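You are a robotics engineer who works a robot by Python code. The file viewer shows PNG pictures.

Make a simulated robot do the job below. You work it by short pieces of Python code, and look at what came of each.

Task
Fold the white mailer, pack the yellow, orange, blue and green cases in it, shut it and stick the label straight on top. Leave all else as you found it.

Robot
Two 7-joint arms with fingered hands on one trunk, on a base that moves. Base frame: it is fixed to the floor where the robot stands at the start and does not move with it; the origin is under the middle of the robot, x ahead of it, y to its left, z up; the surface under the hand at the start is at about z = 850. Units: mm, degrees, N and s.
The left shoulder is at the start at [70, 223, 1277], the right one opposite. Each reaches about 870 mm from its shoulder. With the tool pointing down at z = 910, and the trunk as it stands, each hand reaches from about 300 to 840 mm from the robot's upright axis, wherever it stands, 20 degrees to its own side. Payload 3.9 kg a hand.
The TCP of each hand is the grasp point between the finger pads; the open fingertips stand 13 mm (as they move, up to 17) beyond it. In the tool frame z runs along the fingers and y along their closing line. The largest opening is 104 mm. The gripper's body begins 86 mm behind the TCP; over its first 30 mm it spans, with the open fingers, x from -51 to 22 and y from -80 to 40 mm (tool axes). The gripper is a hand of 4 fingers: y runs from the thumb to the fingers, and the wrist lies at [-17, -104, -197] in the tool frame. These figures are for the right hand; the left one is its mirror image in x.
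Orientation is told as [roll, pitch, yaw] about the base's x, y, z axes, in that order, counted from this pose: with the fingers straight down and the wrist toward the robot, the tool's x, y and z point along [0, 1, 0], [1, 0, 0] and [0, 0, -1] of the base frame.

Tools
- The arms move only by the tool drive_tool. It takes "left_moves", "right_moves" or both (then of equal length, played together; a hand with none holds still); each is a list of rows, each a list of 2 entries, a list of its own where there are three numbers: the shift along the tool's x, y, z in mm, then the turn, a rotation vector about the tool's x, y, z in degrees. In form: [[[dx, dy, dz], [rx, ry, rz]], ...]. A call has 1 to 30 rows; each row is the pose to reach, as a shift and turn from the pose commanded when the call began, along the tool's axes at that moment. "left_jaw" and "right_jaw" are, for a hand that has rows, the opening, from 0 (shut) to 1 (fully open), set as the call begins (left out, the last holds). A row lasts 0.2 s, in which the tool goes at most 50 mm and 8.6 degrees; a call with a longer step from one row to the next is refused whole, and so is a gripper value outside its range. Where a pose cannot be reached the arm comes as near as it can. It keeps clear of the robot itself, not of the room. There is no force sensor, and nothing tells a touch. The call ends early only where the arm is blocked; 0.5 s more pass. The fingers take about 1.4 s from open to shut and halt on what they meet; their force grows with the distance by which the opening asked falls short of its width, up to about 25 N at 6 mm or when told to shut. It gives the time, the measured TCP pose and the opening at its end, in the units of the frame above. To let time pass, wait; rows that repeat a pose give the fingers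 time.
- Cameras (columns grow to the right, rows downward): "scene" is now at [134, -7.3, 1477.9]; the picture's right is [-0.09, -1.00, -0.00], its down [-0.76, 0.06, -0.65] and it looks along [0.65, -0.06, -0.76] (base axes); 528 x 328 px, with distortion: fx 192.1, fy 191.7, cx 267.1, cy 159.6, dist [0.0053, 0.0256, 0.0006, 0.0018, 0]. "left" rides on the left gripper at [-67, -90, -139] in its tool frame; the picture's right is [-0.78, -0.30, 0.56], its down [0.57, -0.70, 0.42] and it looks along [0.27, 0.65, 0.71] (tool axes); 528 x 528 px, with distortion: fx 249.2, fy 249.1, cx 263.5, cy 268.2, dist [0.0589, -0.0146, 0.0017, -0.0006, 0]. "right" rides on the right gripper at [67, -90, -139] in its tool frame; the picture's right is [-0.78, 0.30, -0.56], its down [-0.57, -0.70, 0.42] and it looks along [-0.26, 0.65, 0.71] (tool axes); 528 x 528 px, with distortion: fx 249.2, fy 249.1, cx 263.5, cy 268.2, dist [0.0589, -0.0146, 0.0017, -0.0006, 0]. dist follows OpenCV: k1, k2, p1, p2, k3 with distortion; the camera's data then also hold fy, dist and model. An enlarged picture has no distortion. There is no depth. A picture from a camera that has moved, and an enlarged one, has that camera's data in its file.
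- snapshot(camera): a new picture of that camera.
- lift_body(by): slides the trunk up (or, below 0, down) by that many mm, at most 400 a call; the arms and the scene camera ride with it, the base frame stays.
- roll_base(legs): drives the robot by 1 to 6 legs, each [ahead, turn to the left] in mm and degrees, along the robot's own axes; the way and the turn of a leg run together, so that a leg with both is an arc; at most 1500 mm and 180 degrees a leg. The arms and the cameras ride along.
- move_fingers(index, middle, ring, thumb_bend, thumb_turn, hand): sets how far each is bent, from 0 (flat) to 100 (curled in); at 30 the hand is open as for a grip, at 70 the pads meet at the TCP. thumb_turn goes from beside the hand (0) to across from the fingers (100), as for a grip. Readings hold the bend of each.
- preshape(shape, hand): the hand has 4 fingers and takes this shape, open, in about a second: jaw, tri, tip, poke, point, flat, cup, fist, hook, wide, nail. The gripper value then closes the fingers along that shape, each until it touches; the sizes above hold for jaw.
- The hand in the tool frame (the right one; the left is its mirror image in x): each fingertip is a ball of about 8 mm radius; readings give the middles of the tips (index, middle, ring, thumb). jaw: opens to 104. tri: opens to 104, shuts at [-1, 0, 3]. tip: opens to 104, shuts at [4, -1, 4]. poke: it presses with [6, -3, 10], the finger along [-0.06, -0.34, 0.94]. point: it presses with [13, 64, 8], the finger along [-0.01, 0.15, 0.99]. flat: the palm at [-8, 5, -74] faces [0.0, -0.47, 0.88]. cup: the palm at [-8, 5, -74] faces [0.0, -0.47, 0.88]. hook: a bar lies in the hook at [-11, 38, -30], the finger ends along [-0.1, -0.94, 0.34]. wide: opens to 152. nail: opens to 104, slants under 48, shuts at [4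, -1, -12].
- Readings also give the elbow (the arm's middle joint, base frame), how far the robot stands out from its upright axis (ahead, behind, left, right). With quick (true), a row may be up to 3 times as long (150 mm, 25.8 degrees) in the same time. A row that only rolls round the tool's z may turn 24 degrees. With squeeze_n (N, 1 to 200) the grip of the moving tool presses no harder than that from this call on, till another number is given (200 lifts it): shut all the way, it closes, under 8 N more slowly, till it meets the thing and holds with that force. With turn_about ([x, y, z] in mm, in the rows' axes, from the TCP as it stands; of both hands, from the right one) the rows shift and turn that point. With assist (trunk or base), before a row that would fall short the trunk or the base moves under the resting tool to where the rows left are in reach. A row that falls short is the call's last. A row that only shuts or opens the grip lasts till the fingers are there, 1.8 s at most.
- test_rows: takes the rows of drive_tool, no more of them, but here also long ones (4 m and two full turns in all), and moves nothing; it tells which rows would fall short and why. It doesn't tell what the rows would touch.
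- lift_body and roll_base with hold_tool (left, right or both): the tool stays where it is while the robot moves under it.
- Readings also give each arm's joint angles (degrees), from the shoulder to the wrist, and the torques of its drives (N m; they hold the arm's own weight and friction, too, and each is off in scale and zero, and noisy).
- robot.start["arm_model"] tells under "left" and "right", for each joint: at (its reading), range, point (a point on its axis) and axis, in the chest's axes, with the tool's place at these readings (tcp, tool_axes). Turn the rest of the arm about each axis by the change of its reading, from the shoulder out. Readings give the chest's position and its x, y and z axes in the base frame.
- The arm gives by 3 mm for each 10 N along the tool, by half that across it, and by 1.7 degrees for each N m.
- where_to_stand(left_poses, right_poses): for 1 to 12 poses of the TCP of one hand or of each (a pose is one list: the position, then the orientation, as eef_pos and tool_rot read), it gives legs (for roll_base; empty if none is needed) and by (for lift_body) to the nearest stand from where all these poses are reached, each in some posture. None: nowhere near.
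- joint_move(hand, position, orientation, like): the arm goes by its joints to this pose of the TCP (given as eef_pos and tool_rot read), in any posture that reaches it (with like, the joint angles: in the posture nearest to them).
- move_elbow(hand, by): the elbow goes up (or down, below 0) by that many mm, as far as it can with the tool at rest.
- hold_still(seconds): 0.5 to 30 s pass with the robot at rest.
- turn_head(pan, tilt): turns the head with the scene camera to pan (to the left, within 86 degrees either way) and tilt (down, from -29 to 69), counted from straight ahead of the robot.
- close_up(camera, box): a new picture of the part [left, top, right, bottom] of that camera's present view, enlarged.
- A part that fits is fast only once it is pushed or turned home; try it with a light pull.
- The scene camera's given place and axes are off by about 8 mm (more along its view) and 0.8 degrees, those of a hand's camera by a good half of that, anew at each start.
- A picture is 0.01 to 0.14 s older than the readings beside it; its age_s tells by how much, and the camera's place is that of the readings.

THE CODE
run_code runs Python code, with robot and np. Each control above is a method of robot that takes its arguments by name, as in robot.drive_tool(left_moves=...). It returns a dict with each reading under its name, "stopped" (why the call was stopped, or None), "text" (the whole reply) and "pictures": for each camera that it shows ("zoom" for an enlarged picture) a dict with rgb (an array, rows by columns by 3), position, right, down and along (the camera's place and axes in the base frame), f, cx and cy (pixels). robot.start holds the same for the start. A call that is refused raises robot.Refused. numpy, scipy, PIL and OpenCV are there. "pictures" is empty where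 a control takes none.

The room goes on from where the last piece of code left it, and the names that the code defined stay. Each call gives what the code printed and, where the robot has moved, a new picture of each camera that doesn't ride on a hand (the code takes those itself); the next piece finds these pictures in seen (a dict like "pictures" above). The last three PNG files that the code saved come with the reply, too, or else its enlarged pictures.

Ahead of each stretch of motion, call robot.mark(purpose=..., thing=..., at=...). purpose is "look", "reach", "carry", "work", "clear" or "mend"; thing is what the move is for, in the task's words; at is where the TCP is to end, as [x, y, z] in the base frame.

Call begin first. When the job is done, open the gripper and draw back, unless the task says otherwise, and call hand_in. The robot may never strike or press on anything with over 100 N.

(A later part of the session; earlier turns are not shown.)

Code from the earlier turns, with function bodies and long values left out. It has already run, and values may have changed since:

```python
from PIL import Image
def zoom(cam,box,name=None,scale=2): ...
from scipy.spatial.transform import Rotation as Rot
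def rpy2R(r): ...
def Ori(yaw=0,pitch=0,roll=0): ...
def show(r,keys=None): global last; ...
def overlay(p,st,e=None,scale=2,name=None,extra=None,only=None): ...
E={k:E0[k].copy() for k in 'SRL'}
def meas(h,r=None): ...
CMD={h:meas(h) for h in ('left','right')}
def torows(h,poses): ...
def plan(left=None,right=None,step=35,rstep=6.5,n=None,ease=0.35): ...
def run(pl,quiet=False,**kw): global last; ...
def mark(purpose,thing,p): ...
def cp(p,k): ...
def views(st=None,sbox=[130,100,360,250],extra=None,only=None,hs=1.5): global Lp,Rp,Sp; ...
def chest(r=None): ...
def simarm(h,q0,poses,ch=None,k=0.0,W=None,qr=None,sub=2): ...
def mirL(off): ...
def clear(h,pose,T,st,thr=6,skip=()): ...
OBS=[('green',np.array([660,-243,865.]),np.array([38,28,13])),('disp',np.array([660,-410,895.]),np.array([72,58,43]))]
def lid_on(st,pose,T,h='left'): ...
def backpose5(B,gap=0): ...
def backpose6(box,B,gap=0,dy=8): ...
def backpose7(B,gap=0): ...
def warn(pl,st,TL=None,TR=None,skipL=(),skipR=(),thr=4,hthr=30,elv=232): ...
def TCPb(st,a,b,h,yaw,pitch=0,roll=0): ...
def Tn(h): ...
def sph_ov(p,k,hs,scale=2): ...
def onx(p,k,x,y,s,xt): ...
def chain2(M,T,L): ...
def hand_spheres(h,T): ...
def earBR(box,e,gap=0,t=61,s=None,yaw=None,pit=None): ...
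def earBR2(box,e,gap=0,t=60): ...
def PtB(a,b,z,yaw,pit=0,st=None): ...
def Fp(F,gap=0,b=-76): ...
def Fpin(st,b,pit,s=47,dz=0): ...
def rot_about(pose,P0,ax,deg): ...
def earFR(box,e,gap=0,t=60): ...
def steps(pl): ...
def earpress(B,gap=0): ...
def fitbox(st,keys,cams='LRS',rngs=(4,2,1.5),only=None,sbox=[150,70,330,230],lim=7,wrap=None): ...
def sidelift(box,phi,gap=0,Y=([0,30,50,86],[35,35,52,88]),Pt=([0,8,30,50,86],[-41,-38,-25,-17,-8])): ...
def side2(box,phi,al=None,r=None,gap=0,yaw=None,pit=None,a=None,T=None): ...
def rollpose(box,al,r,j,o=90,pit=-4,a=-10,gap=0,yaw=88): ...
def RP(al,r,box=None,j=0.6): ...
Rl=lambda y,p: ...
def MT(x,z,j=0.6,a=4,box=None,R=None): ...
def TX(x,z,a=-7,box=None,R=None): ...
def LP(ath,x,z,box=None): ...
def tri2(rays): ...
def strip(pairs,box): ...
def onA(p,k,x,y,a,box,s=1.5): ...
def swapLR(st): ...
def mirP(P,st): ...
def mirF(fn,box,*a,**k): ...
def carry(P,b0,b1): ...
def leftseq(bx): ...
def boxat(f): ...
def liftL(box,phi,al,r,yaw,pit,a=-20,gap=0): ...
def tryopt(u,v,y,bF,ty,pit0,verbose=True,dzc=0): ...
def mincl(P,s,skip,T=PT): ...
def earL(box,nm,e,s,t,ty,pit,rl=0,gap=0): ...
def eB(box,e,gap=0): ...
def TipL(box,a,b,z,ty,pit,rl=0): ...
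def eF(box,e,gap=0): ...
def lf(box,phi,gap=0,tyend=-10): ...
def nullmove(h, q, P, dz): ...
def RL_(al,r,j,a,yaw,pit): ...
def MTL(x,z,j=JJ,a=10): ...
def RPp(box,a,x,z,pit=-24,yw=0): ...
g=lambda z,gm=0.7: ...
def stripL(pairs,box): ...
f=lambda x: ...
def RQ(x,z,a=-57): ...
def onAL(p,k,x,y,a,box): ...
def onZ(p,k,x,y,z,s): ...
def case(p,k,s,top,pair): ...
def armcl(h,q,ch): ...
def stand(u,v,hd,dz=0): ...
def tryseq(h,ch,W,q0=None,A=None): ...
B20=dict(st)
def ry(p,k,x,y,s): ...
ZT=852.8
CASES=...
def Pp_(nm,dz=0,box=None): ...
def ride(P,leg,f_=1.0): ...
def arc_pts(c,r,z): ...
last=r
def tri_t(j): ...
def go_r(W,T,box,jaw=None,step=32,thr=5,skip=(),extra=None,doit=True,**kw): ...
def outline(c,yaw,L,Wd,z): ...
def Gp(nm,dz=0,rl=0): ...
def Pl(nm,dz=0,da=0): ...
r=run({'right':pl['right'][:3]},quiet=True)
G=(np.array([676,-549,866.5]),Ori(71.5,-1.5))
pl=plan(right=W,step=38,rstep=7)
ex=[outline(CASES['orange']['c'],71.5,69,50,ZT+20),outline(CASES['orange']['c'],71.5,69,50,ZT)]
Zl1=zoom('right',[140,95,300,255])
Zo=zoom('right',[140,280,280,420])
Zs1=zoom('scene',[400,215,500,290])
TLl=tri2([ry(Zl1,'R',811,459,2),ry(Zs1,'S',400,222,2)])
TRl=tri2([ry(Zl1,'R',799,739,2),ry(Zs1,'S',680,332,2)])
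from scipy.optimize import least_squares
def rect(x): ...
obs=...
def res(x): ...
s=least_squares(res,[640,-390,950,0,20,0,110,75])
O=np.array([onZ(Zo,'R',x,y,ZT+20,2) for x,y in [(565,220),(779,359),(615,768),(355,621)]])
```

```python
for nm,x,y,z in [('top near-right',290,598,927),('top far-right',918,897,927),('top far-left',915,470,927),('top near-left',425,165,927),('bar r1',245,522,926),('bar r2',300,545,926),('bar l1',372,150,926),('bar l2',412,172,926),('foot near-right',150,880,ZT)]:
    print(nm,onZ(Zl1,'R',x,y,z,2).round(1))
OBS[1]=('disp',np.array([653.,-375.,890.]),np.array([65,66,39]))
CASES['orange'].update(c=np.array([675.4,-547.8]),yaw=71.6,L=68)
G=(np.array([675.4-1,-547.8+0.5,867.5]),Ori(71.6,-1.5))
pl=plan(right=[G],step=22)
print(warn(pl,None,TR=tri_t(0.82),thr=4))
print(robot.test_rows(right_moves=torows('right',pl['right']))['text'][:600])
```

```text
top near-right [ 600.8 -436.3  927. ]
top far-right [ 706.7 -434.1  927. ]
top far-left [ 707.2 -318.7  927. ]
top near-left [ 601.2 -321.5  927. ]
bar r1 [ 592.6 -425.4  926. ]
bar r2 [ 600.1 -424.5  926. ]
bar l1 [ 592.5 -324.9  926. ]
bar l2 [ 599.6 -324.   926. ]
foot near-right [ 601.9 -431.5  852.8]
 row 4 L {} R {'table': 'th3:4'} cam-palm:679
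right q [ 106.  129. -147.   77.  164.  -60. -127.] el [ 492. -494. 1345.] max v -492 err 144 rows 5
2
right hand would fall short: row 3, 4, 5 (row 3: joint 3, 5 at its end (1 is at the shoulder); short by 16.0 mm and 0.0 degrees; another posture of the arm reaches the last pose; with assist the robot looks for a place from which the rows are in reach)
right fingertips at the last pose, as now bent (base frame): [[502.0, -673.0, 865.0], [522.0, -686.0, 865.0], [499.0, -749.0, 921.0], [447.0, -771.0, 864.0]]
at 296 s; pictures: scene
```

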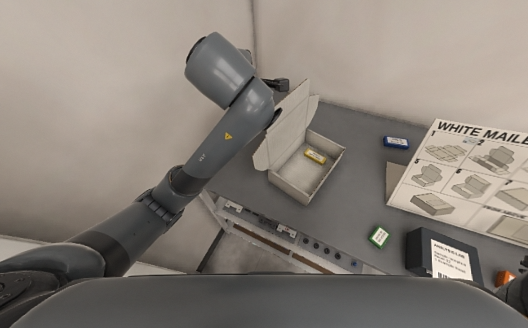

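```python
def tr(W,step=30):
    pl=plan(right=W,step=step,rstep=7); t=robot.test_rows(right_moves=torows('right',pl['right'][:30]))['text']; return len(pl['right']),t.split('\n')[0][:330]
for yw,pt,rl in [(71.6,-1.5,8),(71.6,-1.5,-8),(71.6,-1.5,14),(71.6,-1.5,-14),(71.6,4,0),(71.6,-6,0)]:
    print(yw,pt,rl,tr([(G[0],Ori(yw,pt,rl))],22))
Po=Pl('orange')
Wb=[(G[0]+[0,12,112],G[1]),(np.array([685,-420,1005.]),Ori(72.5,-1.5)),(np.array([760,-200,1005.]),Ori(75,-1.5)),(Po[0]+[-4,-12,112],Po[1]),(Po[0]+[0,0,60],Po[1]),Po]
print(tr(Wb,38))
```

```text
71.6 -1.5 8 (5, 'right hand would fall short: row 3, 4, 5 (row 3: joint 3, 5 at its end (1 is at the shoulder); short by 21.0 mm and 2.0 degrees; another posture of the arm reaches the last pose; with assist the robot looks for a place from which the rows are in reach)')
71.6 -1.5 -8 (5, 'right hand would fall short: row 4, 5 (row 4: joint 2, 3 at its end (1 is at the shoulder); short by 16.0 mm and 1.0 degrees; another posture of the arm reaches the last pose; with assist the robot looks for a place from which the rows are in reach)')
71.6 -1.5 14 (5, 'right hand would fall short: row 2, 3, 4, 5 (row 2: joint 3, 5 at its end (1 is at the shoulder); short by 6.0 mm and 1.0 degrees; another posture of the arm reaches the last pose; with assist the robot looks for a place from which the rows are in reach)')
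71.6 -1.5 -14 (5, 'right hand would fall short: row 4, 5 (row 4: joint 2, 3 at its end (1 is at the shoulder); short by 12.0 mm and 2.0 degrees; another posture of the arm reaches the last pose; with assist the robot looks for a place from which the rows are in reach)')
71.6 4 0 (5, 'right hand would fall short: row 3, 4, 5 (row 3: joint 3, 5 at its end (1 is at the shoulder); short by 5.0 mm and 0.0 degrees; another posture of the arm reaches the last pose; with assist the robot looks for a place from which the rows are in reach)')
71.6 -6 0 (5, 'right hand would fall short: row 3, 4, 5 (row 3: joint 2, 3 at its end (1 is at the shoulder); short by 10.0 mm and 1.0 degrees; another posture of the arm reaches the last pose; with assist the robot looks for a place from which the rows are in reach)')
(23, 'every row is in reach')
at 296 s; pictures: scene
```

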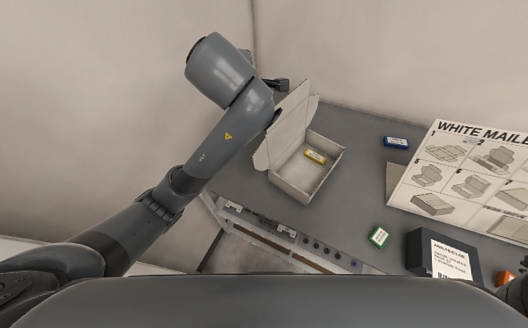

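```python
tl=mirL(np.array(last['left_fingertips']))
c=[clear('left',(CMD['left'][0]-[0,0,d],CMD['left'][1]),tl,B20,25) for d in (0,35,70)]
print(c)
if not any(float(v.split(':')[1])<12 for x in c for v in x.values()):
    mark('reach','orange case',G[0])
    show(robot.lift_body(by=-70))
    for h in CMD: CMD[h]=(CMD[h][0]-[0,0,70],CMD[h][1])
    print([(meas(h)[0]-CMD[h][0]).round(1) for h in CMD])
    print(tr([G],22))
    views(B20,sbox=[330,150,528,328],extra=[outline(CASES['orange']['c'],71.6,68,48,ZT+20)])
```

```text
[{}, {}, {}]
t=297.6 stopped=None
 left: p=[ 730.7  229.3 1135.7] rpy=[ -0.1 -21.8  28.5] w=41.9 jaw bend=[54.0, 54.0, 54.0, 54.0, 100.0] q=[  36   14  -35  128  -10 -108   45] el=[ 412.  294. 1002.]
 right: p=[ 676.8 -549.9  881.9] rpy=[ 0.1 -1.2 71.6] w=94.0 tri bend=[33.0, 33.0, 95.0, 34.0, 98.0] q=[  80  132 -133   85  164  -64 -121] el=[ 460. -488. 1311.]
 base=[273.1 -52.6] hd=25.5 chest z=1216.5
[array([ 0.3, -0.1,  0. ]), array([ 0.8, -0.9,  0.4])]
(1, 'every row is in reach')
at 298 s; pictures: scene, a.png, b.png
```

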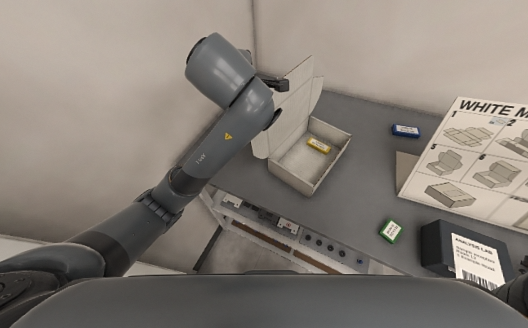

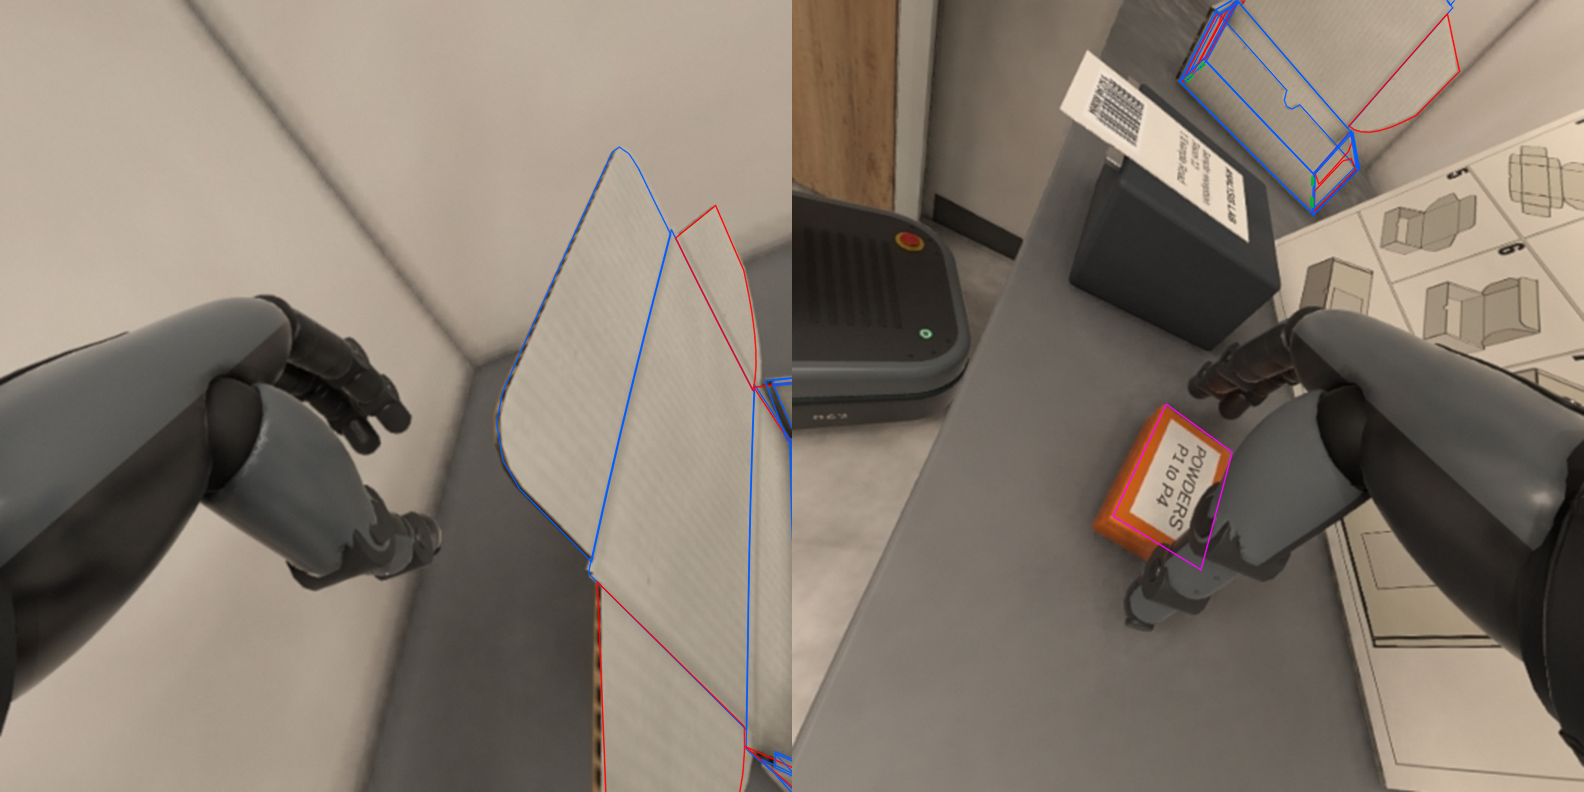

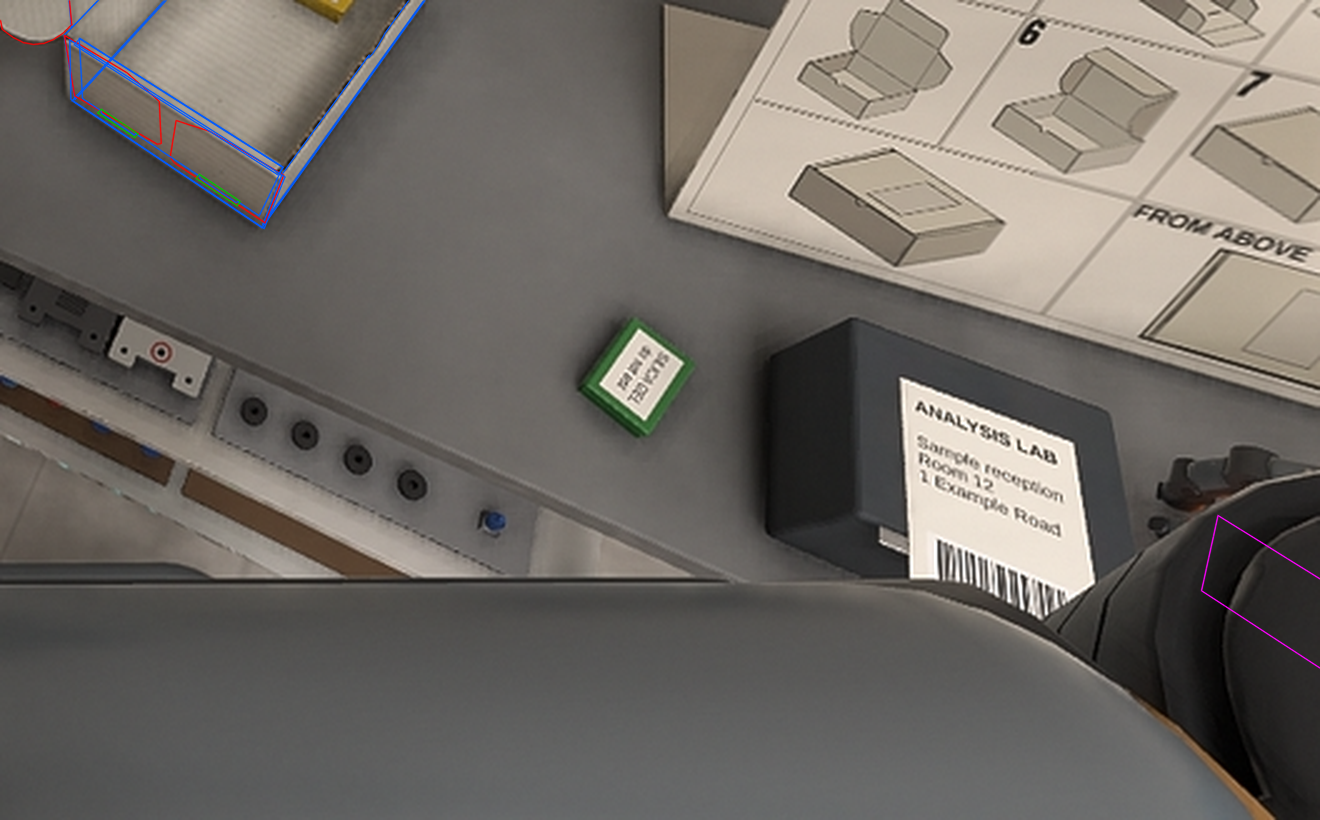

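```python
G=(np.array([674.8,-547.0,867.0]),Ori(71.6,-1.5))
run({'right':[G]},right_jaw=0.8,quiet=True)
run({'right':[G]},right_jaw=0.0,squeeze_n=14)
print(last['right_fingertips'])
views(B20,sbox=[330,150,528,328])
Wb=[(G[0]+[0,0,50],G[1]),(G[0]+[0,25,110],G[1]),(np.array([685,-420,995.]),Ori(72.5,-1.5)),(np.array([760,-200,995.]),Ori(75,-1.5)),(Po[0]+[-4,-12,112],Po[1]),(Po[0]+[0,0,60],Po[1]),Po]
print(tr(Wb,38))
```

```text
dev right [ 1.2 -0.9  0.2] [-0.3  0.2  0. ]
t=299.5 stopped=None
 left: p=[ 731.   228.1 1136.4] rpy=[ -0.1 -21.8  28.5] w=41.9 jaw bend=[54.0, 54.0, 54.0, 54.0, 100.0] q=[  37   14  -35  128  -10 -108   44] el=[ 412.  294. 1000.]
 right: p=[ 676.  -547.5  867.5] rpy=[ 0.1 -1.2 71.6] w=71.8 tri bend=[46.0, 45.0, 95.0, 39.0, 99.0] q=[  82  132 -136   85  164  -63 -122] el=[ 468. -491. 1304.]
 base=[273.1 -52.6] hd=25.5 chest z=1215.0
 dev right [ 1.2 -0.5  0.5] [-0.3  0.2  0. ]
[[9.9, 37.9, 3.0], [-10.8, 39.9, 4.1], [-29.8, -7.0, -54.1], [0.4, -47.4, 3.5]]
(25, 'right hand would fall short: row 6, 7, 8, 9, 10, 11 (row 6: joint 2, 5 at its end (1 is at the shoulder); short by 12.0 mm and 0.0 degrees; another posture of the arm reaches the last pose; with assist the robot looks for a place from which the rows are in reach)')
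at 299 s; pictures: scene, a.png, b.png
```

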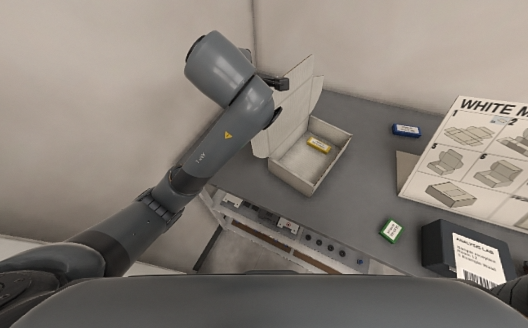

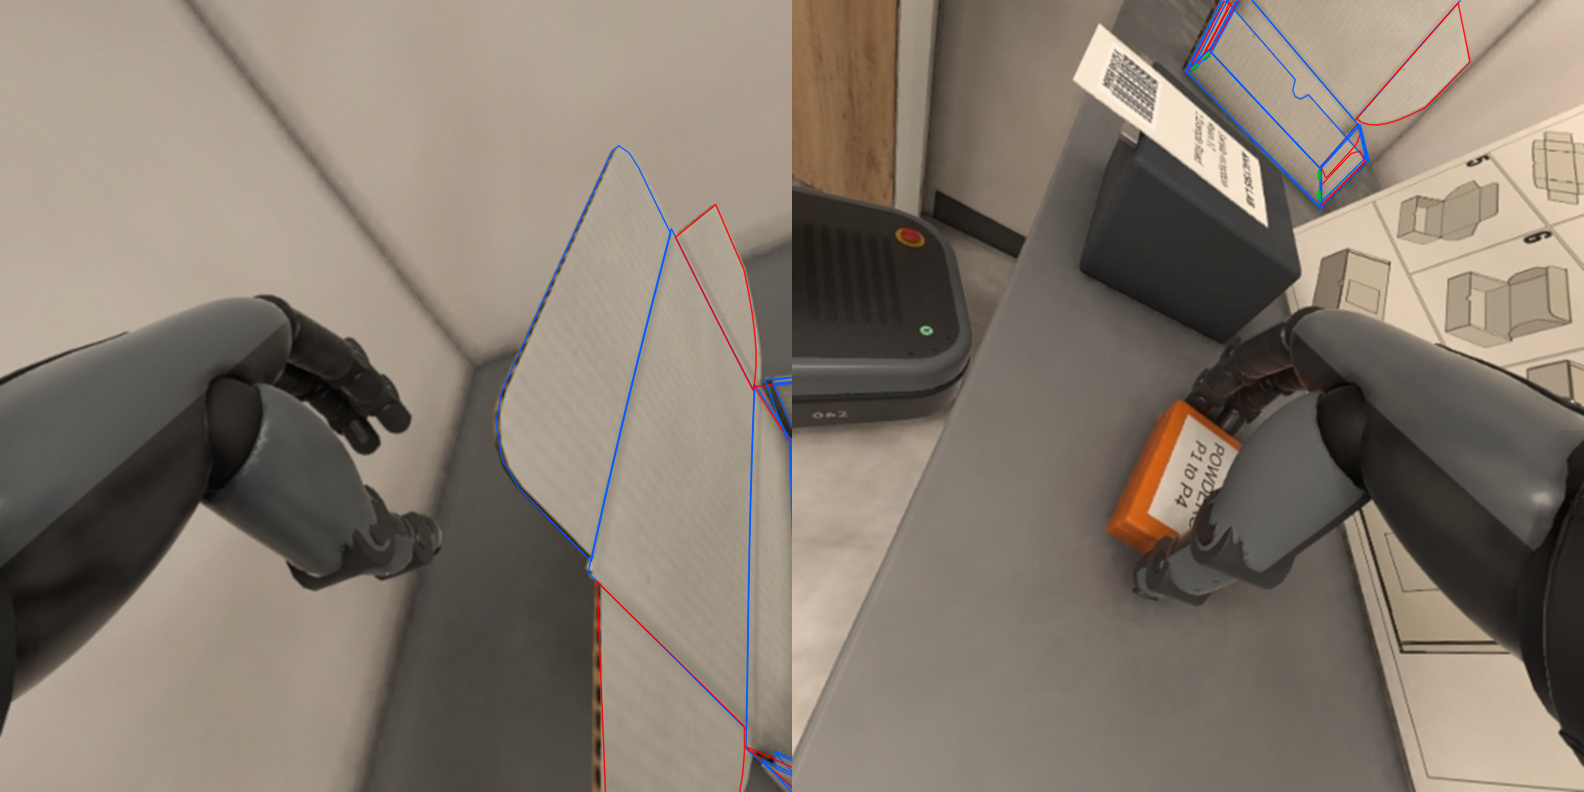

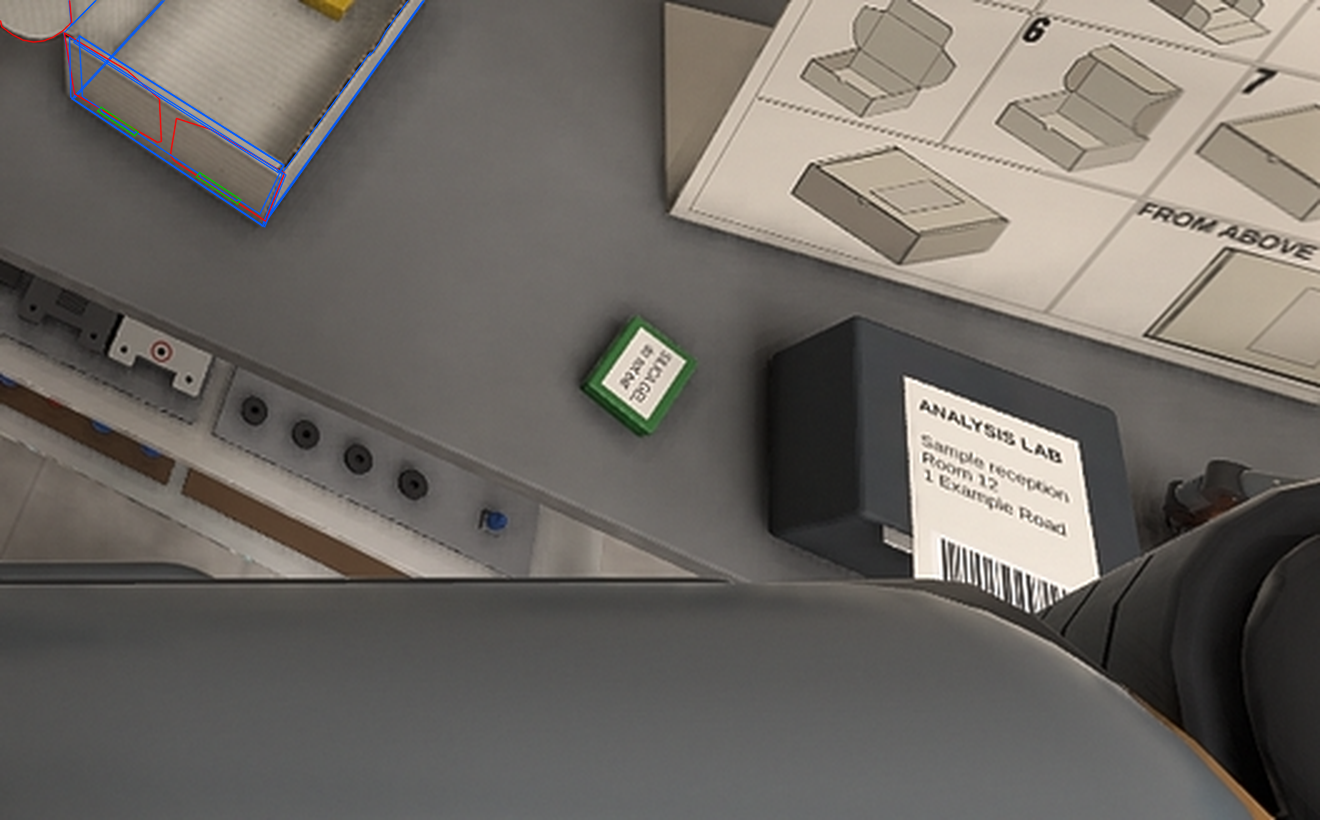

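```python
r=robot.snapshot(camera='right'); print(r['right_fingertips'],r['right_gripper_width'])
mark('carry','orange case',Po[0])
show(robot.lift_body(by=70))
for h in CMD: CMD[h]=(CMD[h][0]+[0,0,70],CMD[h][1])
print([(meas(h)[0]-CMD[h][0]).round(1) for h in CMD],last['right_fingertips'])
Wb=[(G[0]+[0,14,112],G[1]),(np.array([685,-420,1005.]),Ori(72.5,-1.5)),(np.array([760,-200,1005.]),Ori(75,-1.5)),(Po[0]+[-4,-12,112],Po[1]),(Po[0]+[0,0,70],Po[1]),(Po[0]+[0,0,35],Po[1])]
print(tr(Wb,38))
views(B20,sbox=[330,150,528,328])
```

```text
Traceback (most recent call last):
  File "code232", line 1, in <module>
    r=robot.snapshot(camera='right'); print(r['right_fingertips'],r['right_gripper_width'])
                                            ~^^^^^^^^^^^^^^^^^^^^
KeyError: 'right_fingertips'
at 299 s; pictures: none, as the robot has not moved
```

```python
mark('carry','orange case',Po[0])
show(robot.lift_body(by=70))
for h in CMD: CMD[h]=(CMD[h][0]+[0,0,70],CMD[h][1])
print([(meas(h)[0]-CMD[h][0]).round(1) for h in CMD],last['right_fingertips'])
Wb=[(G[0]+[0,14,112],G[1]),(np.array([685,-420,1005.]),Ori(72.5,-1.5)),(np.array([760,-200,1005.]),Ori(75,-1.5)),(Po[0]+[-4,-12,112],Po[1]),(Po[0]+[0,0,70],Po[1]),(Po[0]+[0,0,35],Po[1])]
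print(tr(Wb,38))
views(B20,sbox=[330,150,528,328])
```

```text
t=300.9 stopped=None
 left: p=[ 731.2  229.  1204.4] rpy=[  0.  -21.8  28.5] w=41.9 jaw bend=[54.0, 54.0, 54.0, 54.0, 100.0] q=[  37   14  -35  128  -10 -108   45] el=[ 410.  297. 1071.]
 right: p=[ 675.3 -547.7  937.7] rpy=[ 0.1 -1.2 71.6] w=68.7 tri bend=[47.0, 47.0, 100.0, 41.0, 99.0] q=[  83  132 -137   85  164  -63 -122] el=[ 466. -489. 1375.]
 base=[273.1 -52.6] hd=25.5 chest z=1285.2
[array([ 0.8, -0.4, -1.3]), array([ 0.5, -0.7,  0.7])] [[10.1, 36.9, 3.4], [-11.8, 37.5, 3.8], [-30.4, -6.5, -63.0], [0.3, -44.8, 4.9]]
(22, 'every row is in reach')
at 301 s; pictures: scene, a.png, b.png
```

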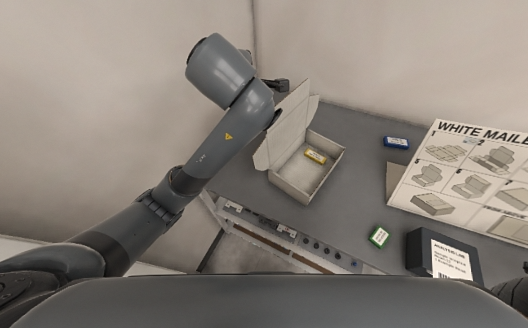

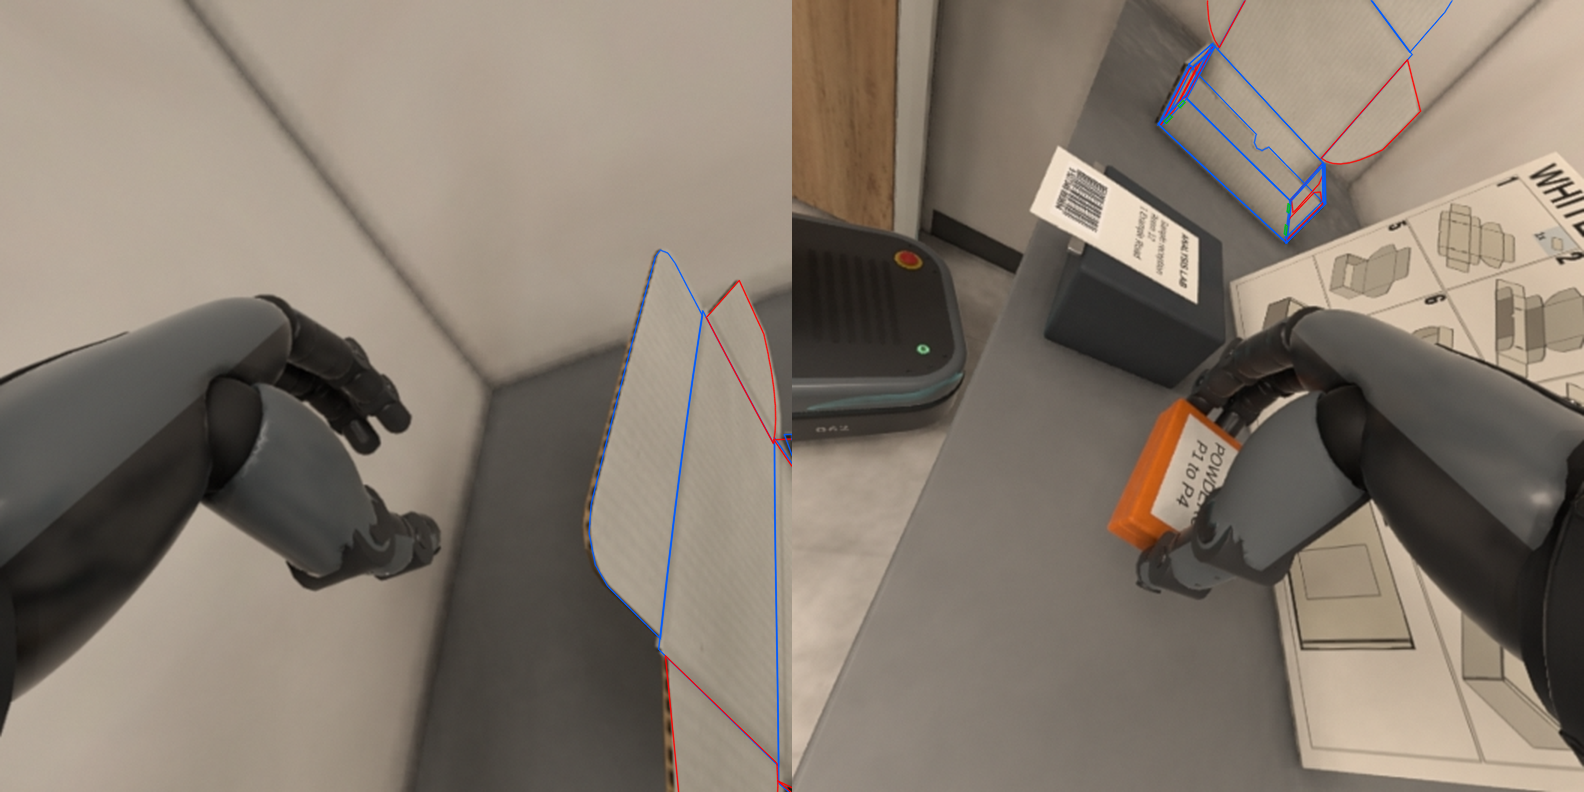

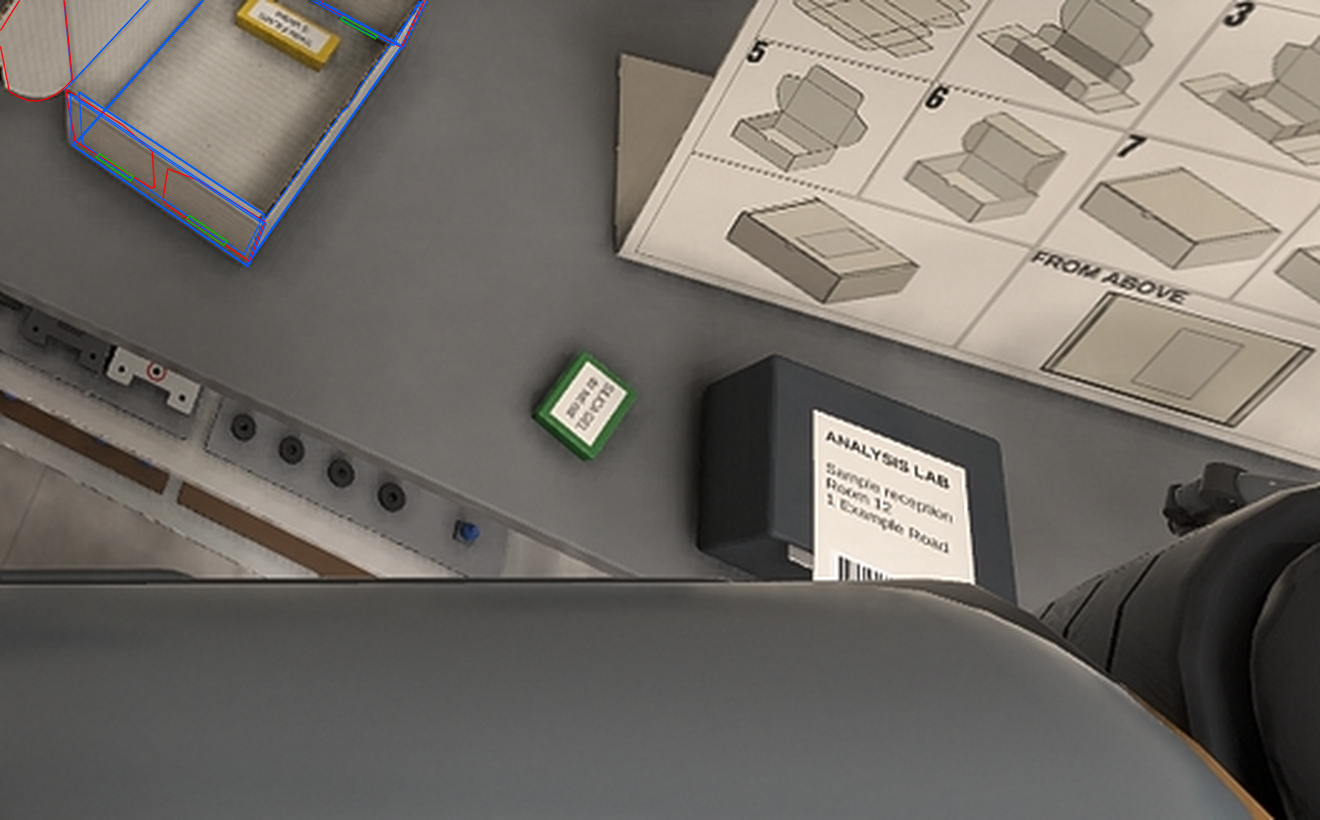

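```python
CASES['orange']['b']=-19; CASES['blue']['b']=36; CASES['green']['b']=86
Po=Pl('orange',da=3)
Wb=[(G[0]+[0,14,112],G[1]),(np.array([685,-420,1005.]),Ori(72.5,-1.5)),(np.array([760,-200,1005.]),Ori(75,-1.5)),(Po[0]+[-6,-18,115],Po[1]),(Po[0]+[0,0,75],Po[1]),(Po[0]+[0,0,35],Po[1])]
pl=plan(right=Wb,step=36,rstep=7); print(len(pl['right']))
t=robot.test_rows(right_moves=torows('right',pl['right']))['text']; print(t[:100])
for p,R in pl['right']:
    c=clear('right',(p,R),np.array(last['right_fingertips']),B20,15)
    if c: print(p.round(),c)
if t.startswith('every'):
    run(pl); print(last['right_fingertips'])
    views(B20,sbox=[250,110,370,220],extra=[outline(Po[0][:2]-3*np.array([0.227,0.974]),76.9,68,48,854.6)])
```

```text
24
every row is in reach
right fingertips at the last pose, as now bent (base frame): [[803.0, -167.0, 
t=306.3 stopped=None
 left: p=[ 731.1  227.1 1205.9] rpy=[ -0.1 -21.8  28.5] w=41.9 jaw bend=[54.0, 54.0, 54.0, 54.0, 100.0] q=[  37   14  -35  128  -10 -108   45] el=[ 409.  298. 1075.]
 right: p=[819.2  43.6 902.5] rpy=[ 0.1 -1.6 76.9] w=68.4 tri bend=[47.0, 47.0, 100.0, 41.0, 99.0] q=[ 46  70 -74 114  60 -30  11] el=[ 680. -368. 1227.]
 base=[273.1 -52.6] hd=25.5 chest z=1285.2
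 dev right [-0.2  1.9 -0.8] [0.1 0.1 0. ]
[[10.1, 36.9, 3.4], [-11.3, 36.6, 4.1], [-29.6, -4.1, -63.7], [0.3, -44.8, 4.9]]
at 306 s; pictures: scene, a.png, b.png
```

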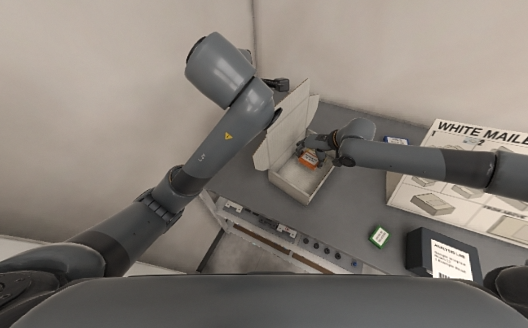

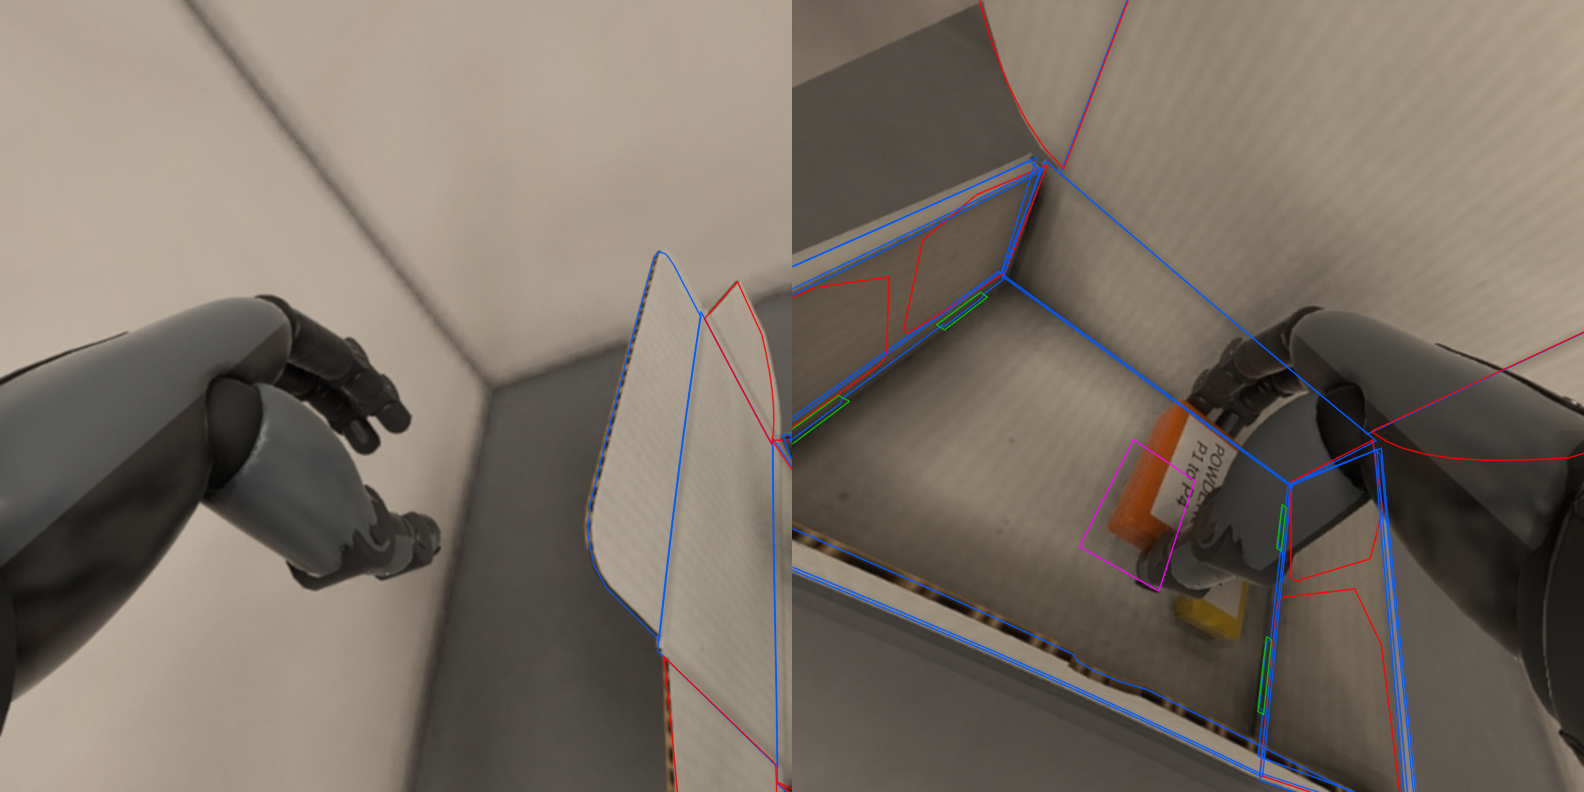

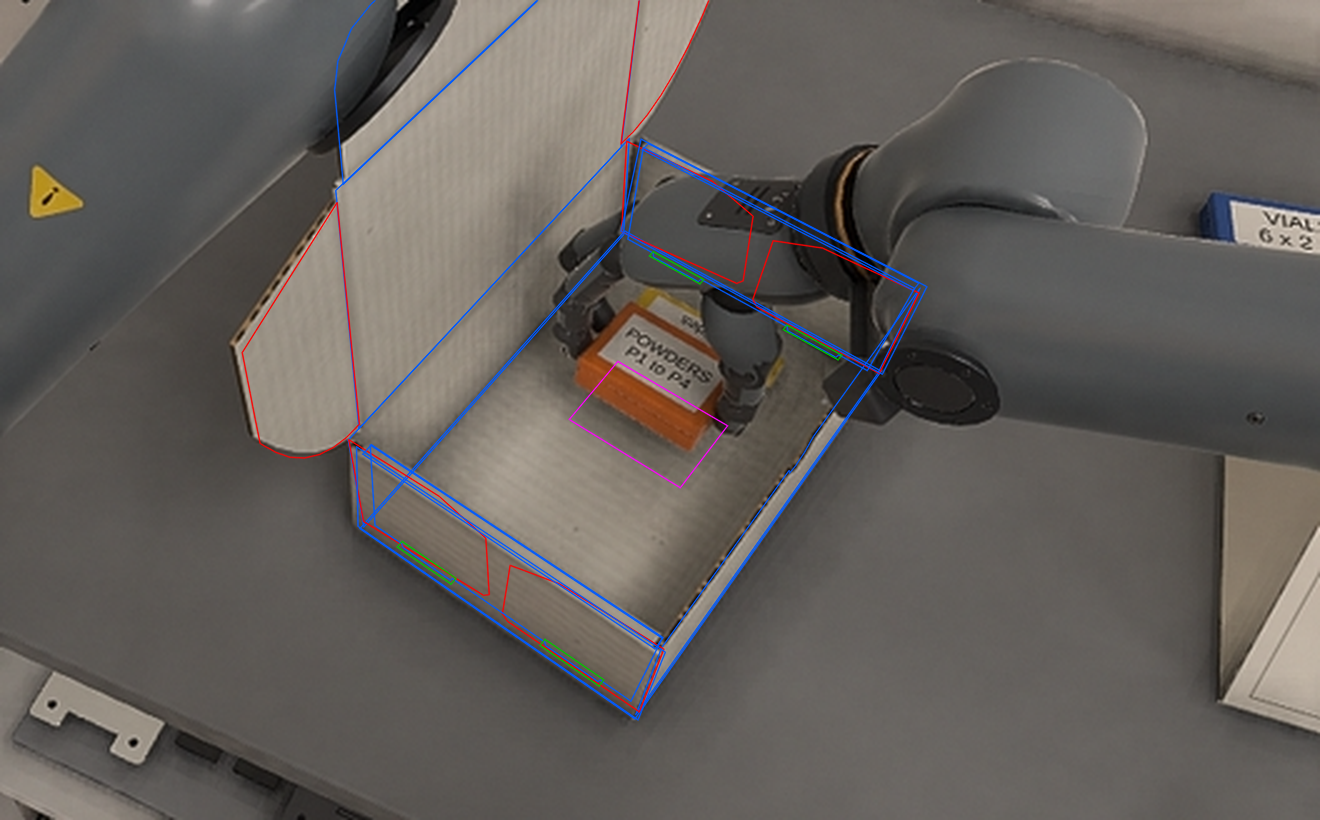

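```python
P=(np.array([Po[0][0],Po[0][1]-1,869.2]),Po[1])
run(plan(right=[P],step=14),quiet=True)
mark('clear','orange case',P[0]+[0,0,100])
run({'right':[P]},right_jaw=0.85)
print(last['right_fingertips'])
views(B20,sbox=[250,110,370,220])
for rl in (0,6,10,14):
    G=Gp('blue',0,rl)
    W=[(P[0]+[0,0,60],P[1]),(P[0]+[8,-14,112],Ori(72,-1.5)),(np.array([920,-80,995.]),Ori(10,-1.5,rl/2)),(G[0]+[-45,45,95],Ori(-60,-1.5,rl)),(G[0]+[-8,3,50],G[1]),G]
    pl=plan(right=W,step=36,rstep=7.5)
    o=simarm('right',last['right_joint angles'],pl['right'],k=0.01,sub=1)
    print(rl,len(o),[armcl('right',x[0],chest())[0] for x in o][-12:],o[-1][0].round(),o[-1][1].round(),round(o[-1][2]))
    print(robot.test_rows(right_moves=torows('right',pl['right'][:30]))['text'].split('\n')[0][:300])
```

```text
dev right [-2.1 -0.   1.3] [ 0.  -0.  -0.1]
t=308.8 stopped=None
 left: p=[ 730.2  228.5 1205.3] rpy=[ -0.1 -21.8  28.5] w=41.9 jaw bend=[54.0, 54.0, 54.0, 54.0, 100.0] q=[  37   14  -35  128  -10 -108   45] el=[ 409.  298. 1075.]
 right: p=[817.9  40.2 868.4] rpy=[ 0.  -1.5 77.4] w=86.2 tri bend=[36.0, 36.0, 95.0, 37.0, 98.0] q=[ 44  66 -75 110  58 -27  10] el=[ 686. -363. 1209.]
 base=[273.1 -52.6] hd=25.5 chest z=1284.2
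 dev right [-1.4 -0.4 -0.8] [ 0.  -0.   0.5]
[[12.4, 50.5, 4.4], [-11.6, 52.5, 3.5], [-29.9, -6.9, -54.3], [-0.3, -53.3, 3.0]]
0 30 [np.float64(97.0), np.float64(90.0), np.float64(83.0), np.float64(72.0), np.float64(61.0), np.float64(49.0), np.float64(38.0), np.float64(25.0), np.float64(17.0), np.float64(17.0), np.float64(22.0), np.float64(31.0)] [ 56.  35. -67.  25.  46. -78. 114.] [ 709. -203. 1169.] 8
every row is in reach
6 29 [np.float64(91.0), np.float64(84.0), np.float64(76.0), np.float64(68.0), np.float64(61.0), np.float64(50.0), np.float64(38.0), np.float64(22.0), np.float64(11.0), np.float64(10.0), np.float64(9.0), np.float64(13.0)] [ 48.  41. -55.  41.  34. -80. 122.] [ 700. -250. 1156.] 0
every row is in reach
10 30 [np.float64(83.0), np.float64(76.0), np.float64(68.0), np.float64(60.0), np.float64(53.0), np.float64(46.0), np.float64(34.0), np.float64(20.0), np.float64(8.0), np.float64(7.0), np.float64(7.0), np.float64(7.0)] [ 44.  44. -53.  48.  30. -80. 127.] [ 693. -272. 1150.] 0
every row is in reach
14 30 [np.float64(79.0), np.float64(71.0), np.float64(63.0), np.float64(55.0), np.float64(47.0), np.float64(41.0), np.float64(33.0), np.float64(18.0), np.float64(9.0), np.float64(5.0), np.float64(3.0), np.float64(4.0)] [ 41.  46. -52.  54.  27. -79. 131.] [ 685. -289. 1145.] 0
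every row is in reach
at 309 s; pictures: scene, a.png, b.png
```

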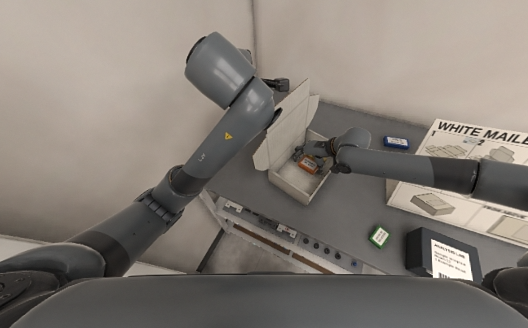

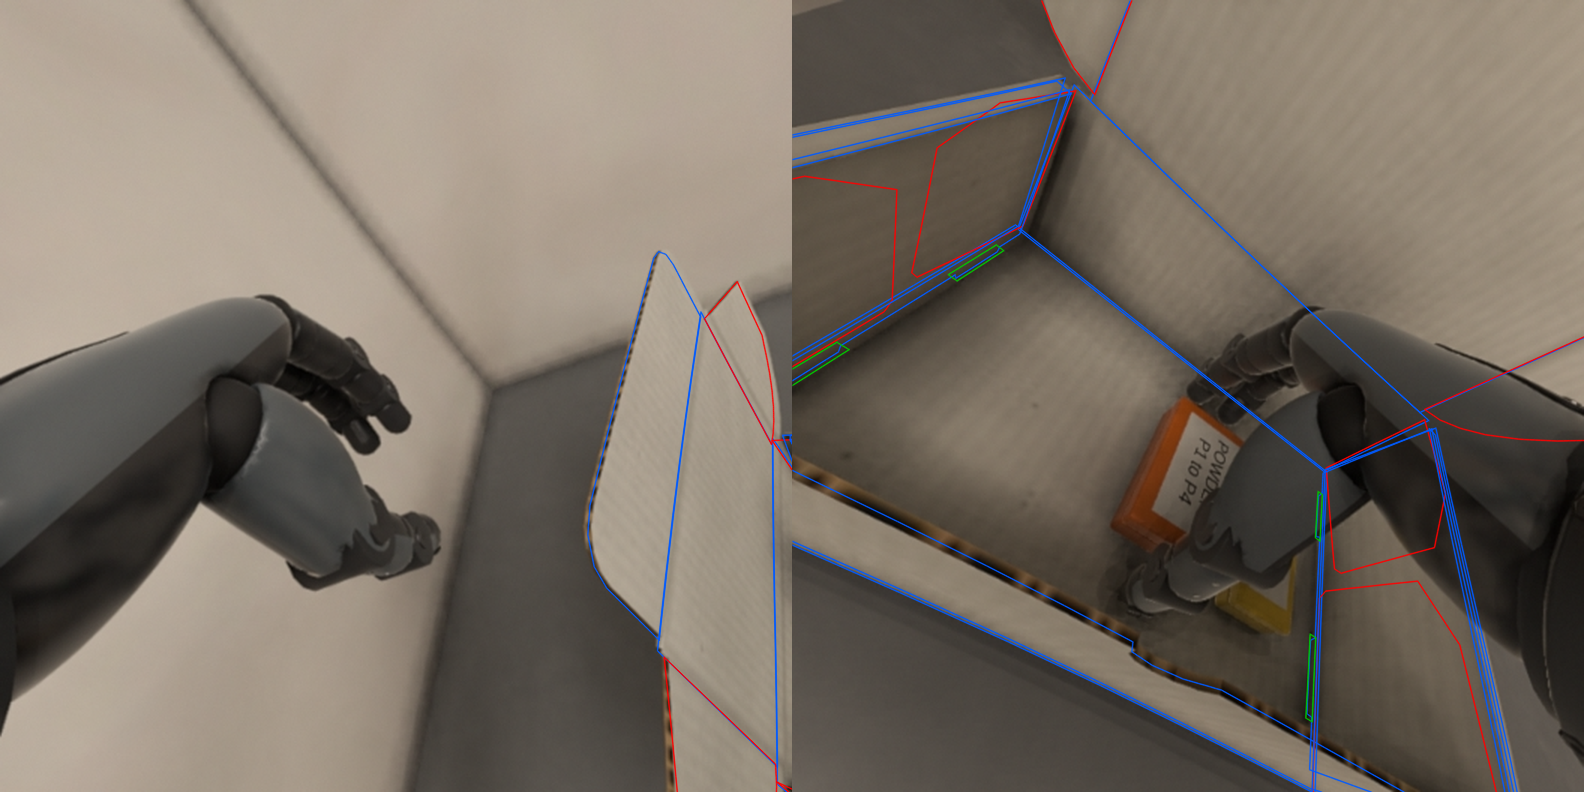

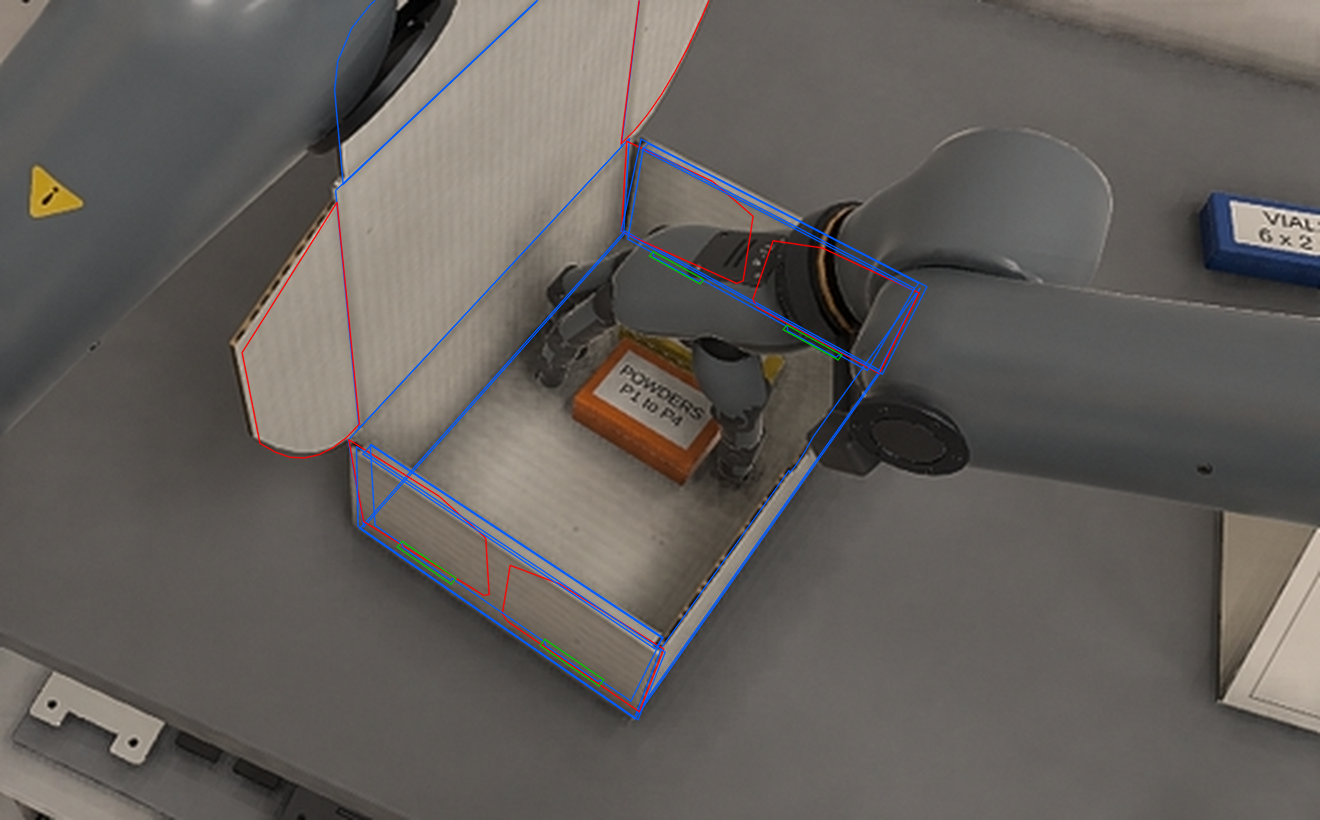

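```python
def ev(W,step=36):
    pl=plan(right=W,step=step,rstep=7.5)
    o=simarm('right',last['right_joint angles'],pl['right'],k=0.01,sub=1)
    print(len(o),[int(armcl('right',x[0],chest())[0]) for x in o][-12:],o[-1][0].round(),o[-1][1].round(),round(max(x[2] for x in o)))
    return pl
for rl in (0,3):
  for off in ([-25,80,80],[-15,110,75]):
    G=Gp('blue',0,rl)
    W=[(P[0]+[0,0,60],P[1]),(P[0]+[8,-14,112],Ori(72,-1.5)),(np.array([930,-50,990.]),Ori(10,-1.5,rl/2)),(G[0]+off,Ori(-60,-1.5,rl)),(G[0]+[-2,12,42],G[1]),G]
    pl=ev(W)
    for p,R in pl['right'][3:-1]:
        c=clear('right',(p,R),tri_t(1.0),B20,12)
        if c: print(p.round(),c)
```

```text
29 [111, 103, 93, 83, 74, 65, 56, 43, 31, 28, 28, 36] [ 57.  32. -64.  20.  44. -77. 112.] [ 708. -189. 1169.] 3
30 [106, 99, 93, 88, 84, 79, 69, 51, 34, 28, 27, 36] [ 57.  32. -64.  19.  43. -77. 112.] [ 708. -188. 1168.] 3
29 [110, 101, 92, 83, 73, 63, 54, 40, 27, 22, 19, 22] [ 51.  37. -55.  32.  34. -79. 117.] [ 704. -224. 1159.] 0
30 [105, 97, 91, 86, 81, 76, 65, 46, 29, 22, 18, 23] [ 51.  37. -54.  32.  33. -79. 116.] [ 703. -223. 1158.] 0
at 309 s; pictures: none, as the robot has not moved
```

```python
rl=1.5
G=Gp('blue',0,rl)
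W=[(P[0]+[0,0,60],P[1]),(P[0]+[8,-14,112],Ori(72,-1.5)),(np.array([930,-50,990.]),Ori(10,-1.5,rl/2)),(G[0]+[-15,100,75],Ori(-60,-1.5,rl)),(G[0]+[-2,14,45],G[1])]
pl=ev(W)
t=robot.test_rows(right_moves=torows('right',pl['right'][:30]))['text']; print(t[:100])
if t.startswith('every'):
    mark('reach','blue case',G[0])
    run(pl)
    print(armcl('right',last['right_joint angles'],chest()))
    ex=[outline(CASES['blue']['c'],-78.7,89.5,45,ZT+19),outline(CASES['blue']['c'],-78.7,89.5,45,ZT)]
    views(B20,sbox=[330,70,500,220],extra=ex)
```

```text
28 [119, 111, 102, 95, 88, 82, 77, 72, 64, 51, 38, 26] [ 51.  42. -52.  43.  34. -89. 116.] [ 709. -245. 1172.] 0
every row is in reach
right fingertips at the last pose, as now bent (base frame): [[963.0, -601.0, 
t=314.9 stopped=None
 left: p=[ 730.4  228.6 1205.1] rpy=[ -0.1 -21.8  28.5] w=41.9 jaw bend=[54.0, 54.0, 54.0, 54.0, 100.0] q=[  37   14  -35  128  -10 -108   44] el=[ 412.  294. 1071.]
 right: p=[1075.8 -237.7  910.1] rpy=[  1.3  -1.7 -78.7] w=86.1 tri bend=[36.0, 36.0, 95.0, 38.0, 98.0] q=[ 53  44 -60  45  41 -88 119] el=[ 711. -247. 1182.]
 base=[273.1 -52.6] hd=25.5 chest z=1284.0
 dev right [-1.8  0.7 -1.4] [-0.2  0.2 -0. ]
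(np.float64(25.0), array([1034., -134., 1104.]))
at 315 s; pictures: scene, a.png, b.png
```

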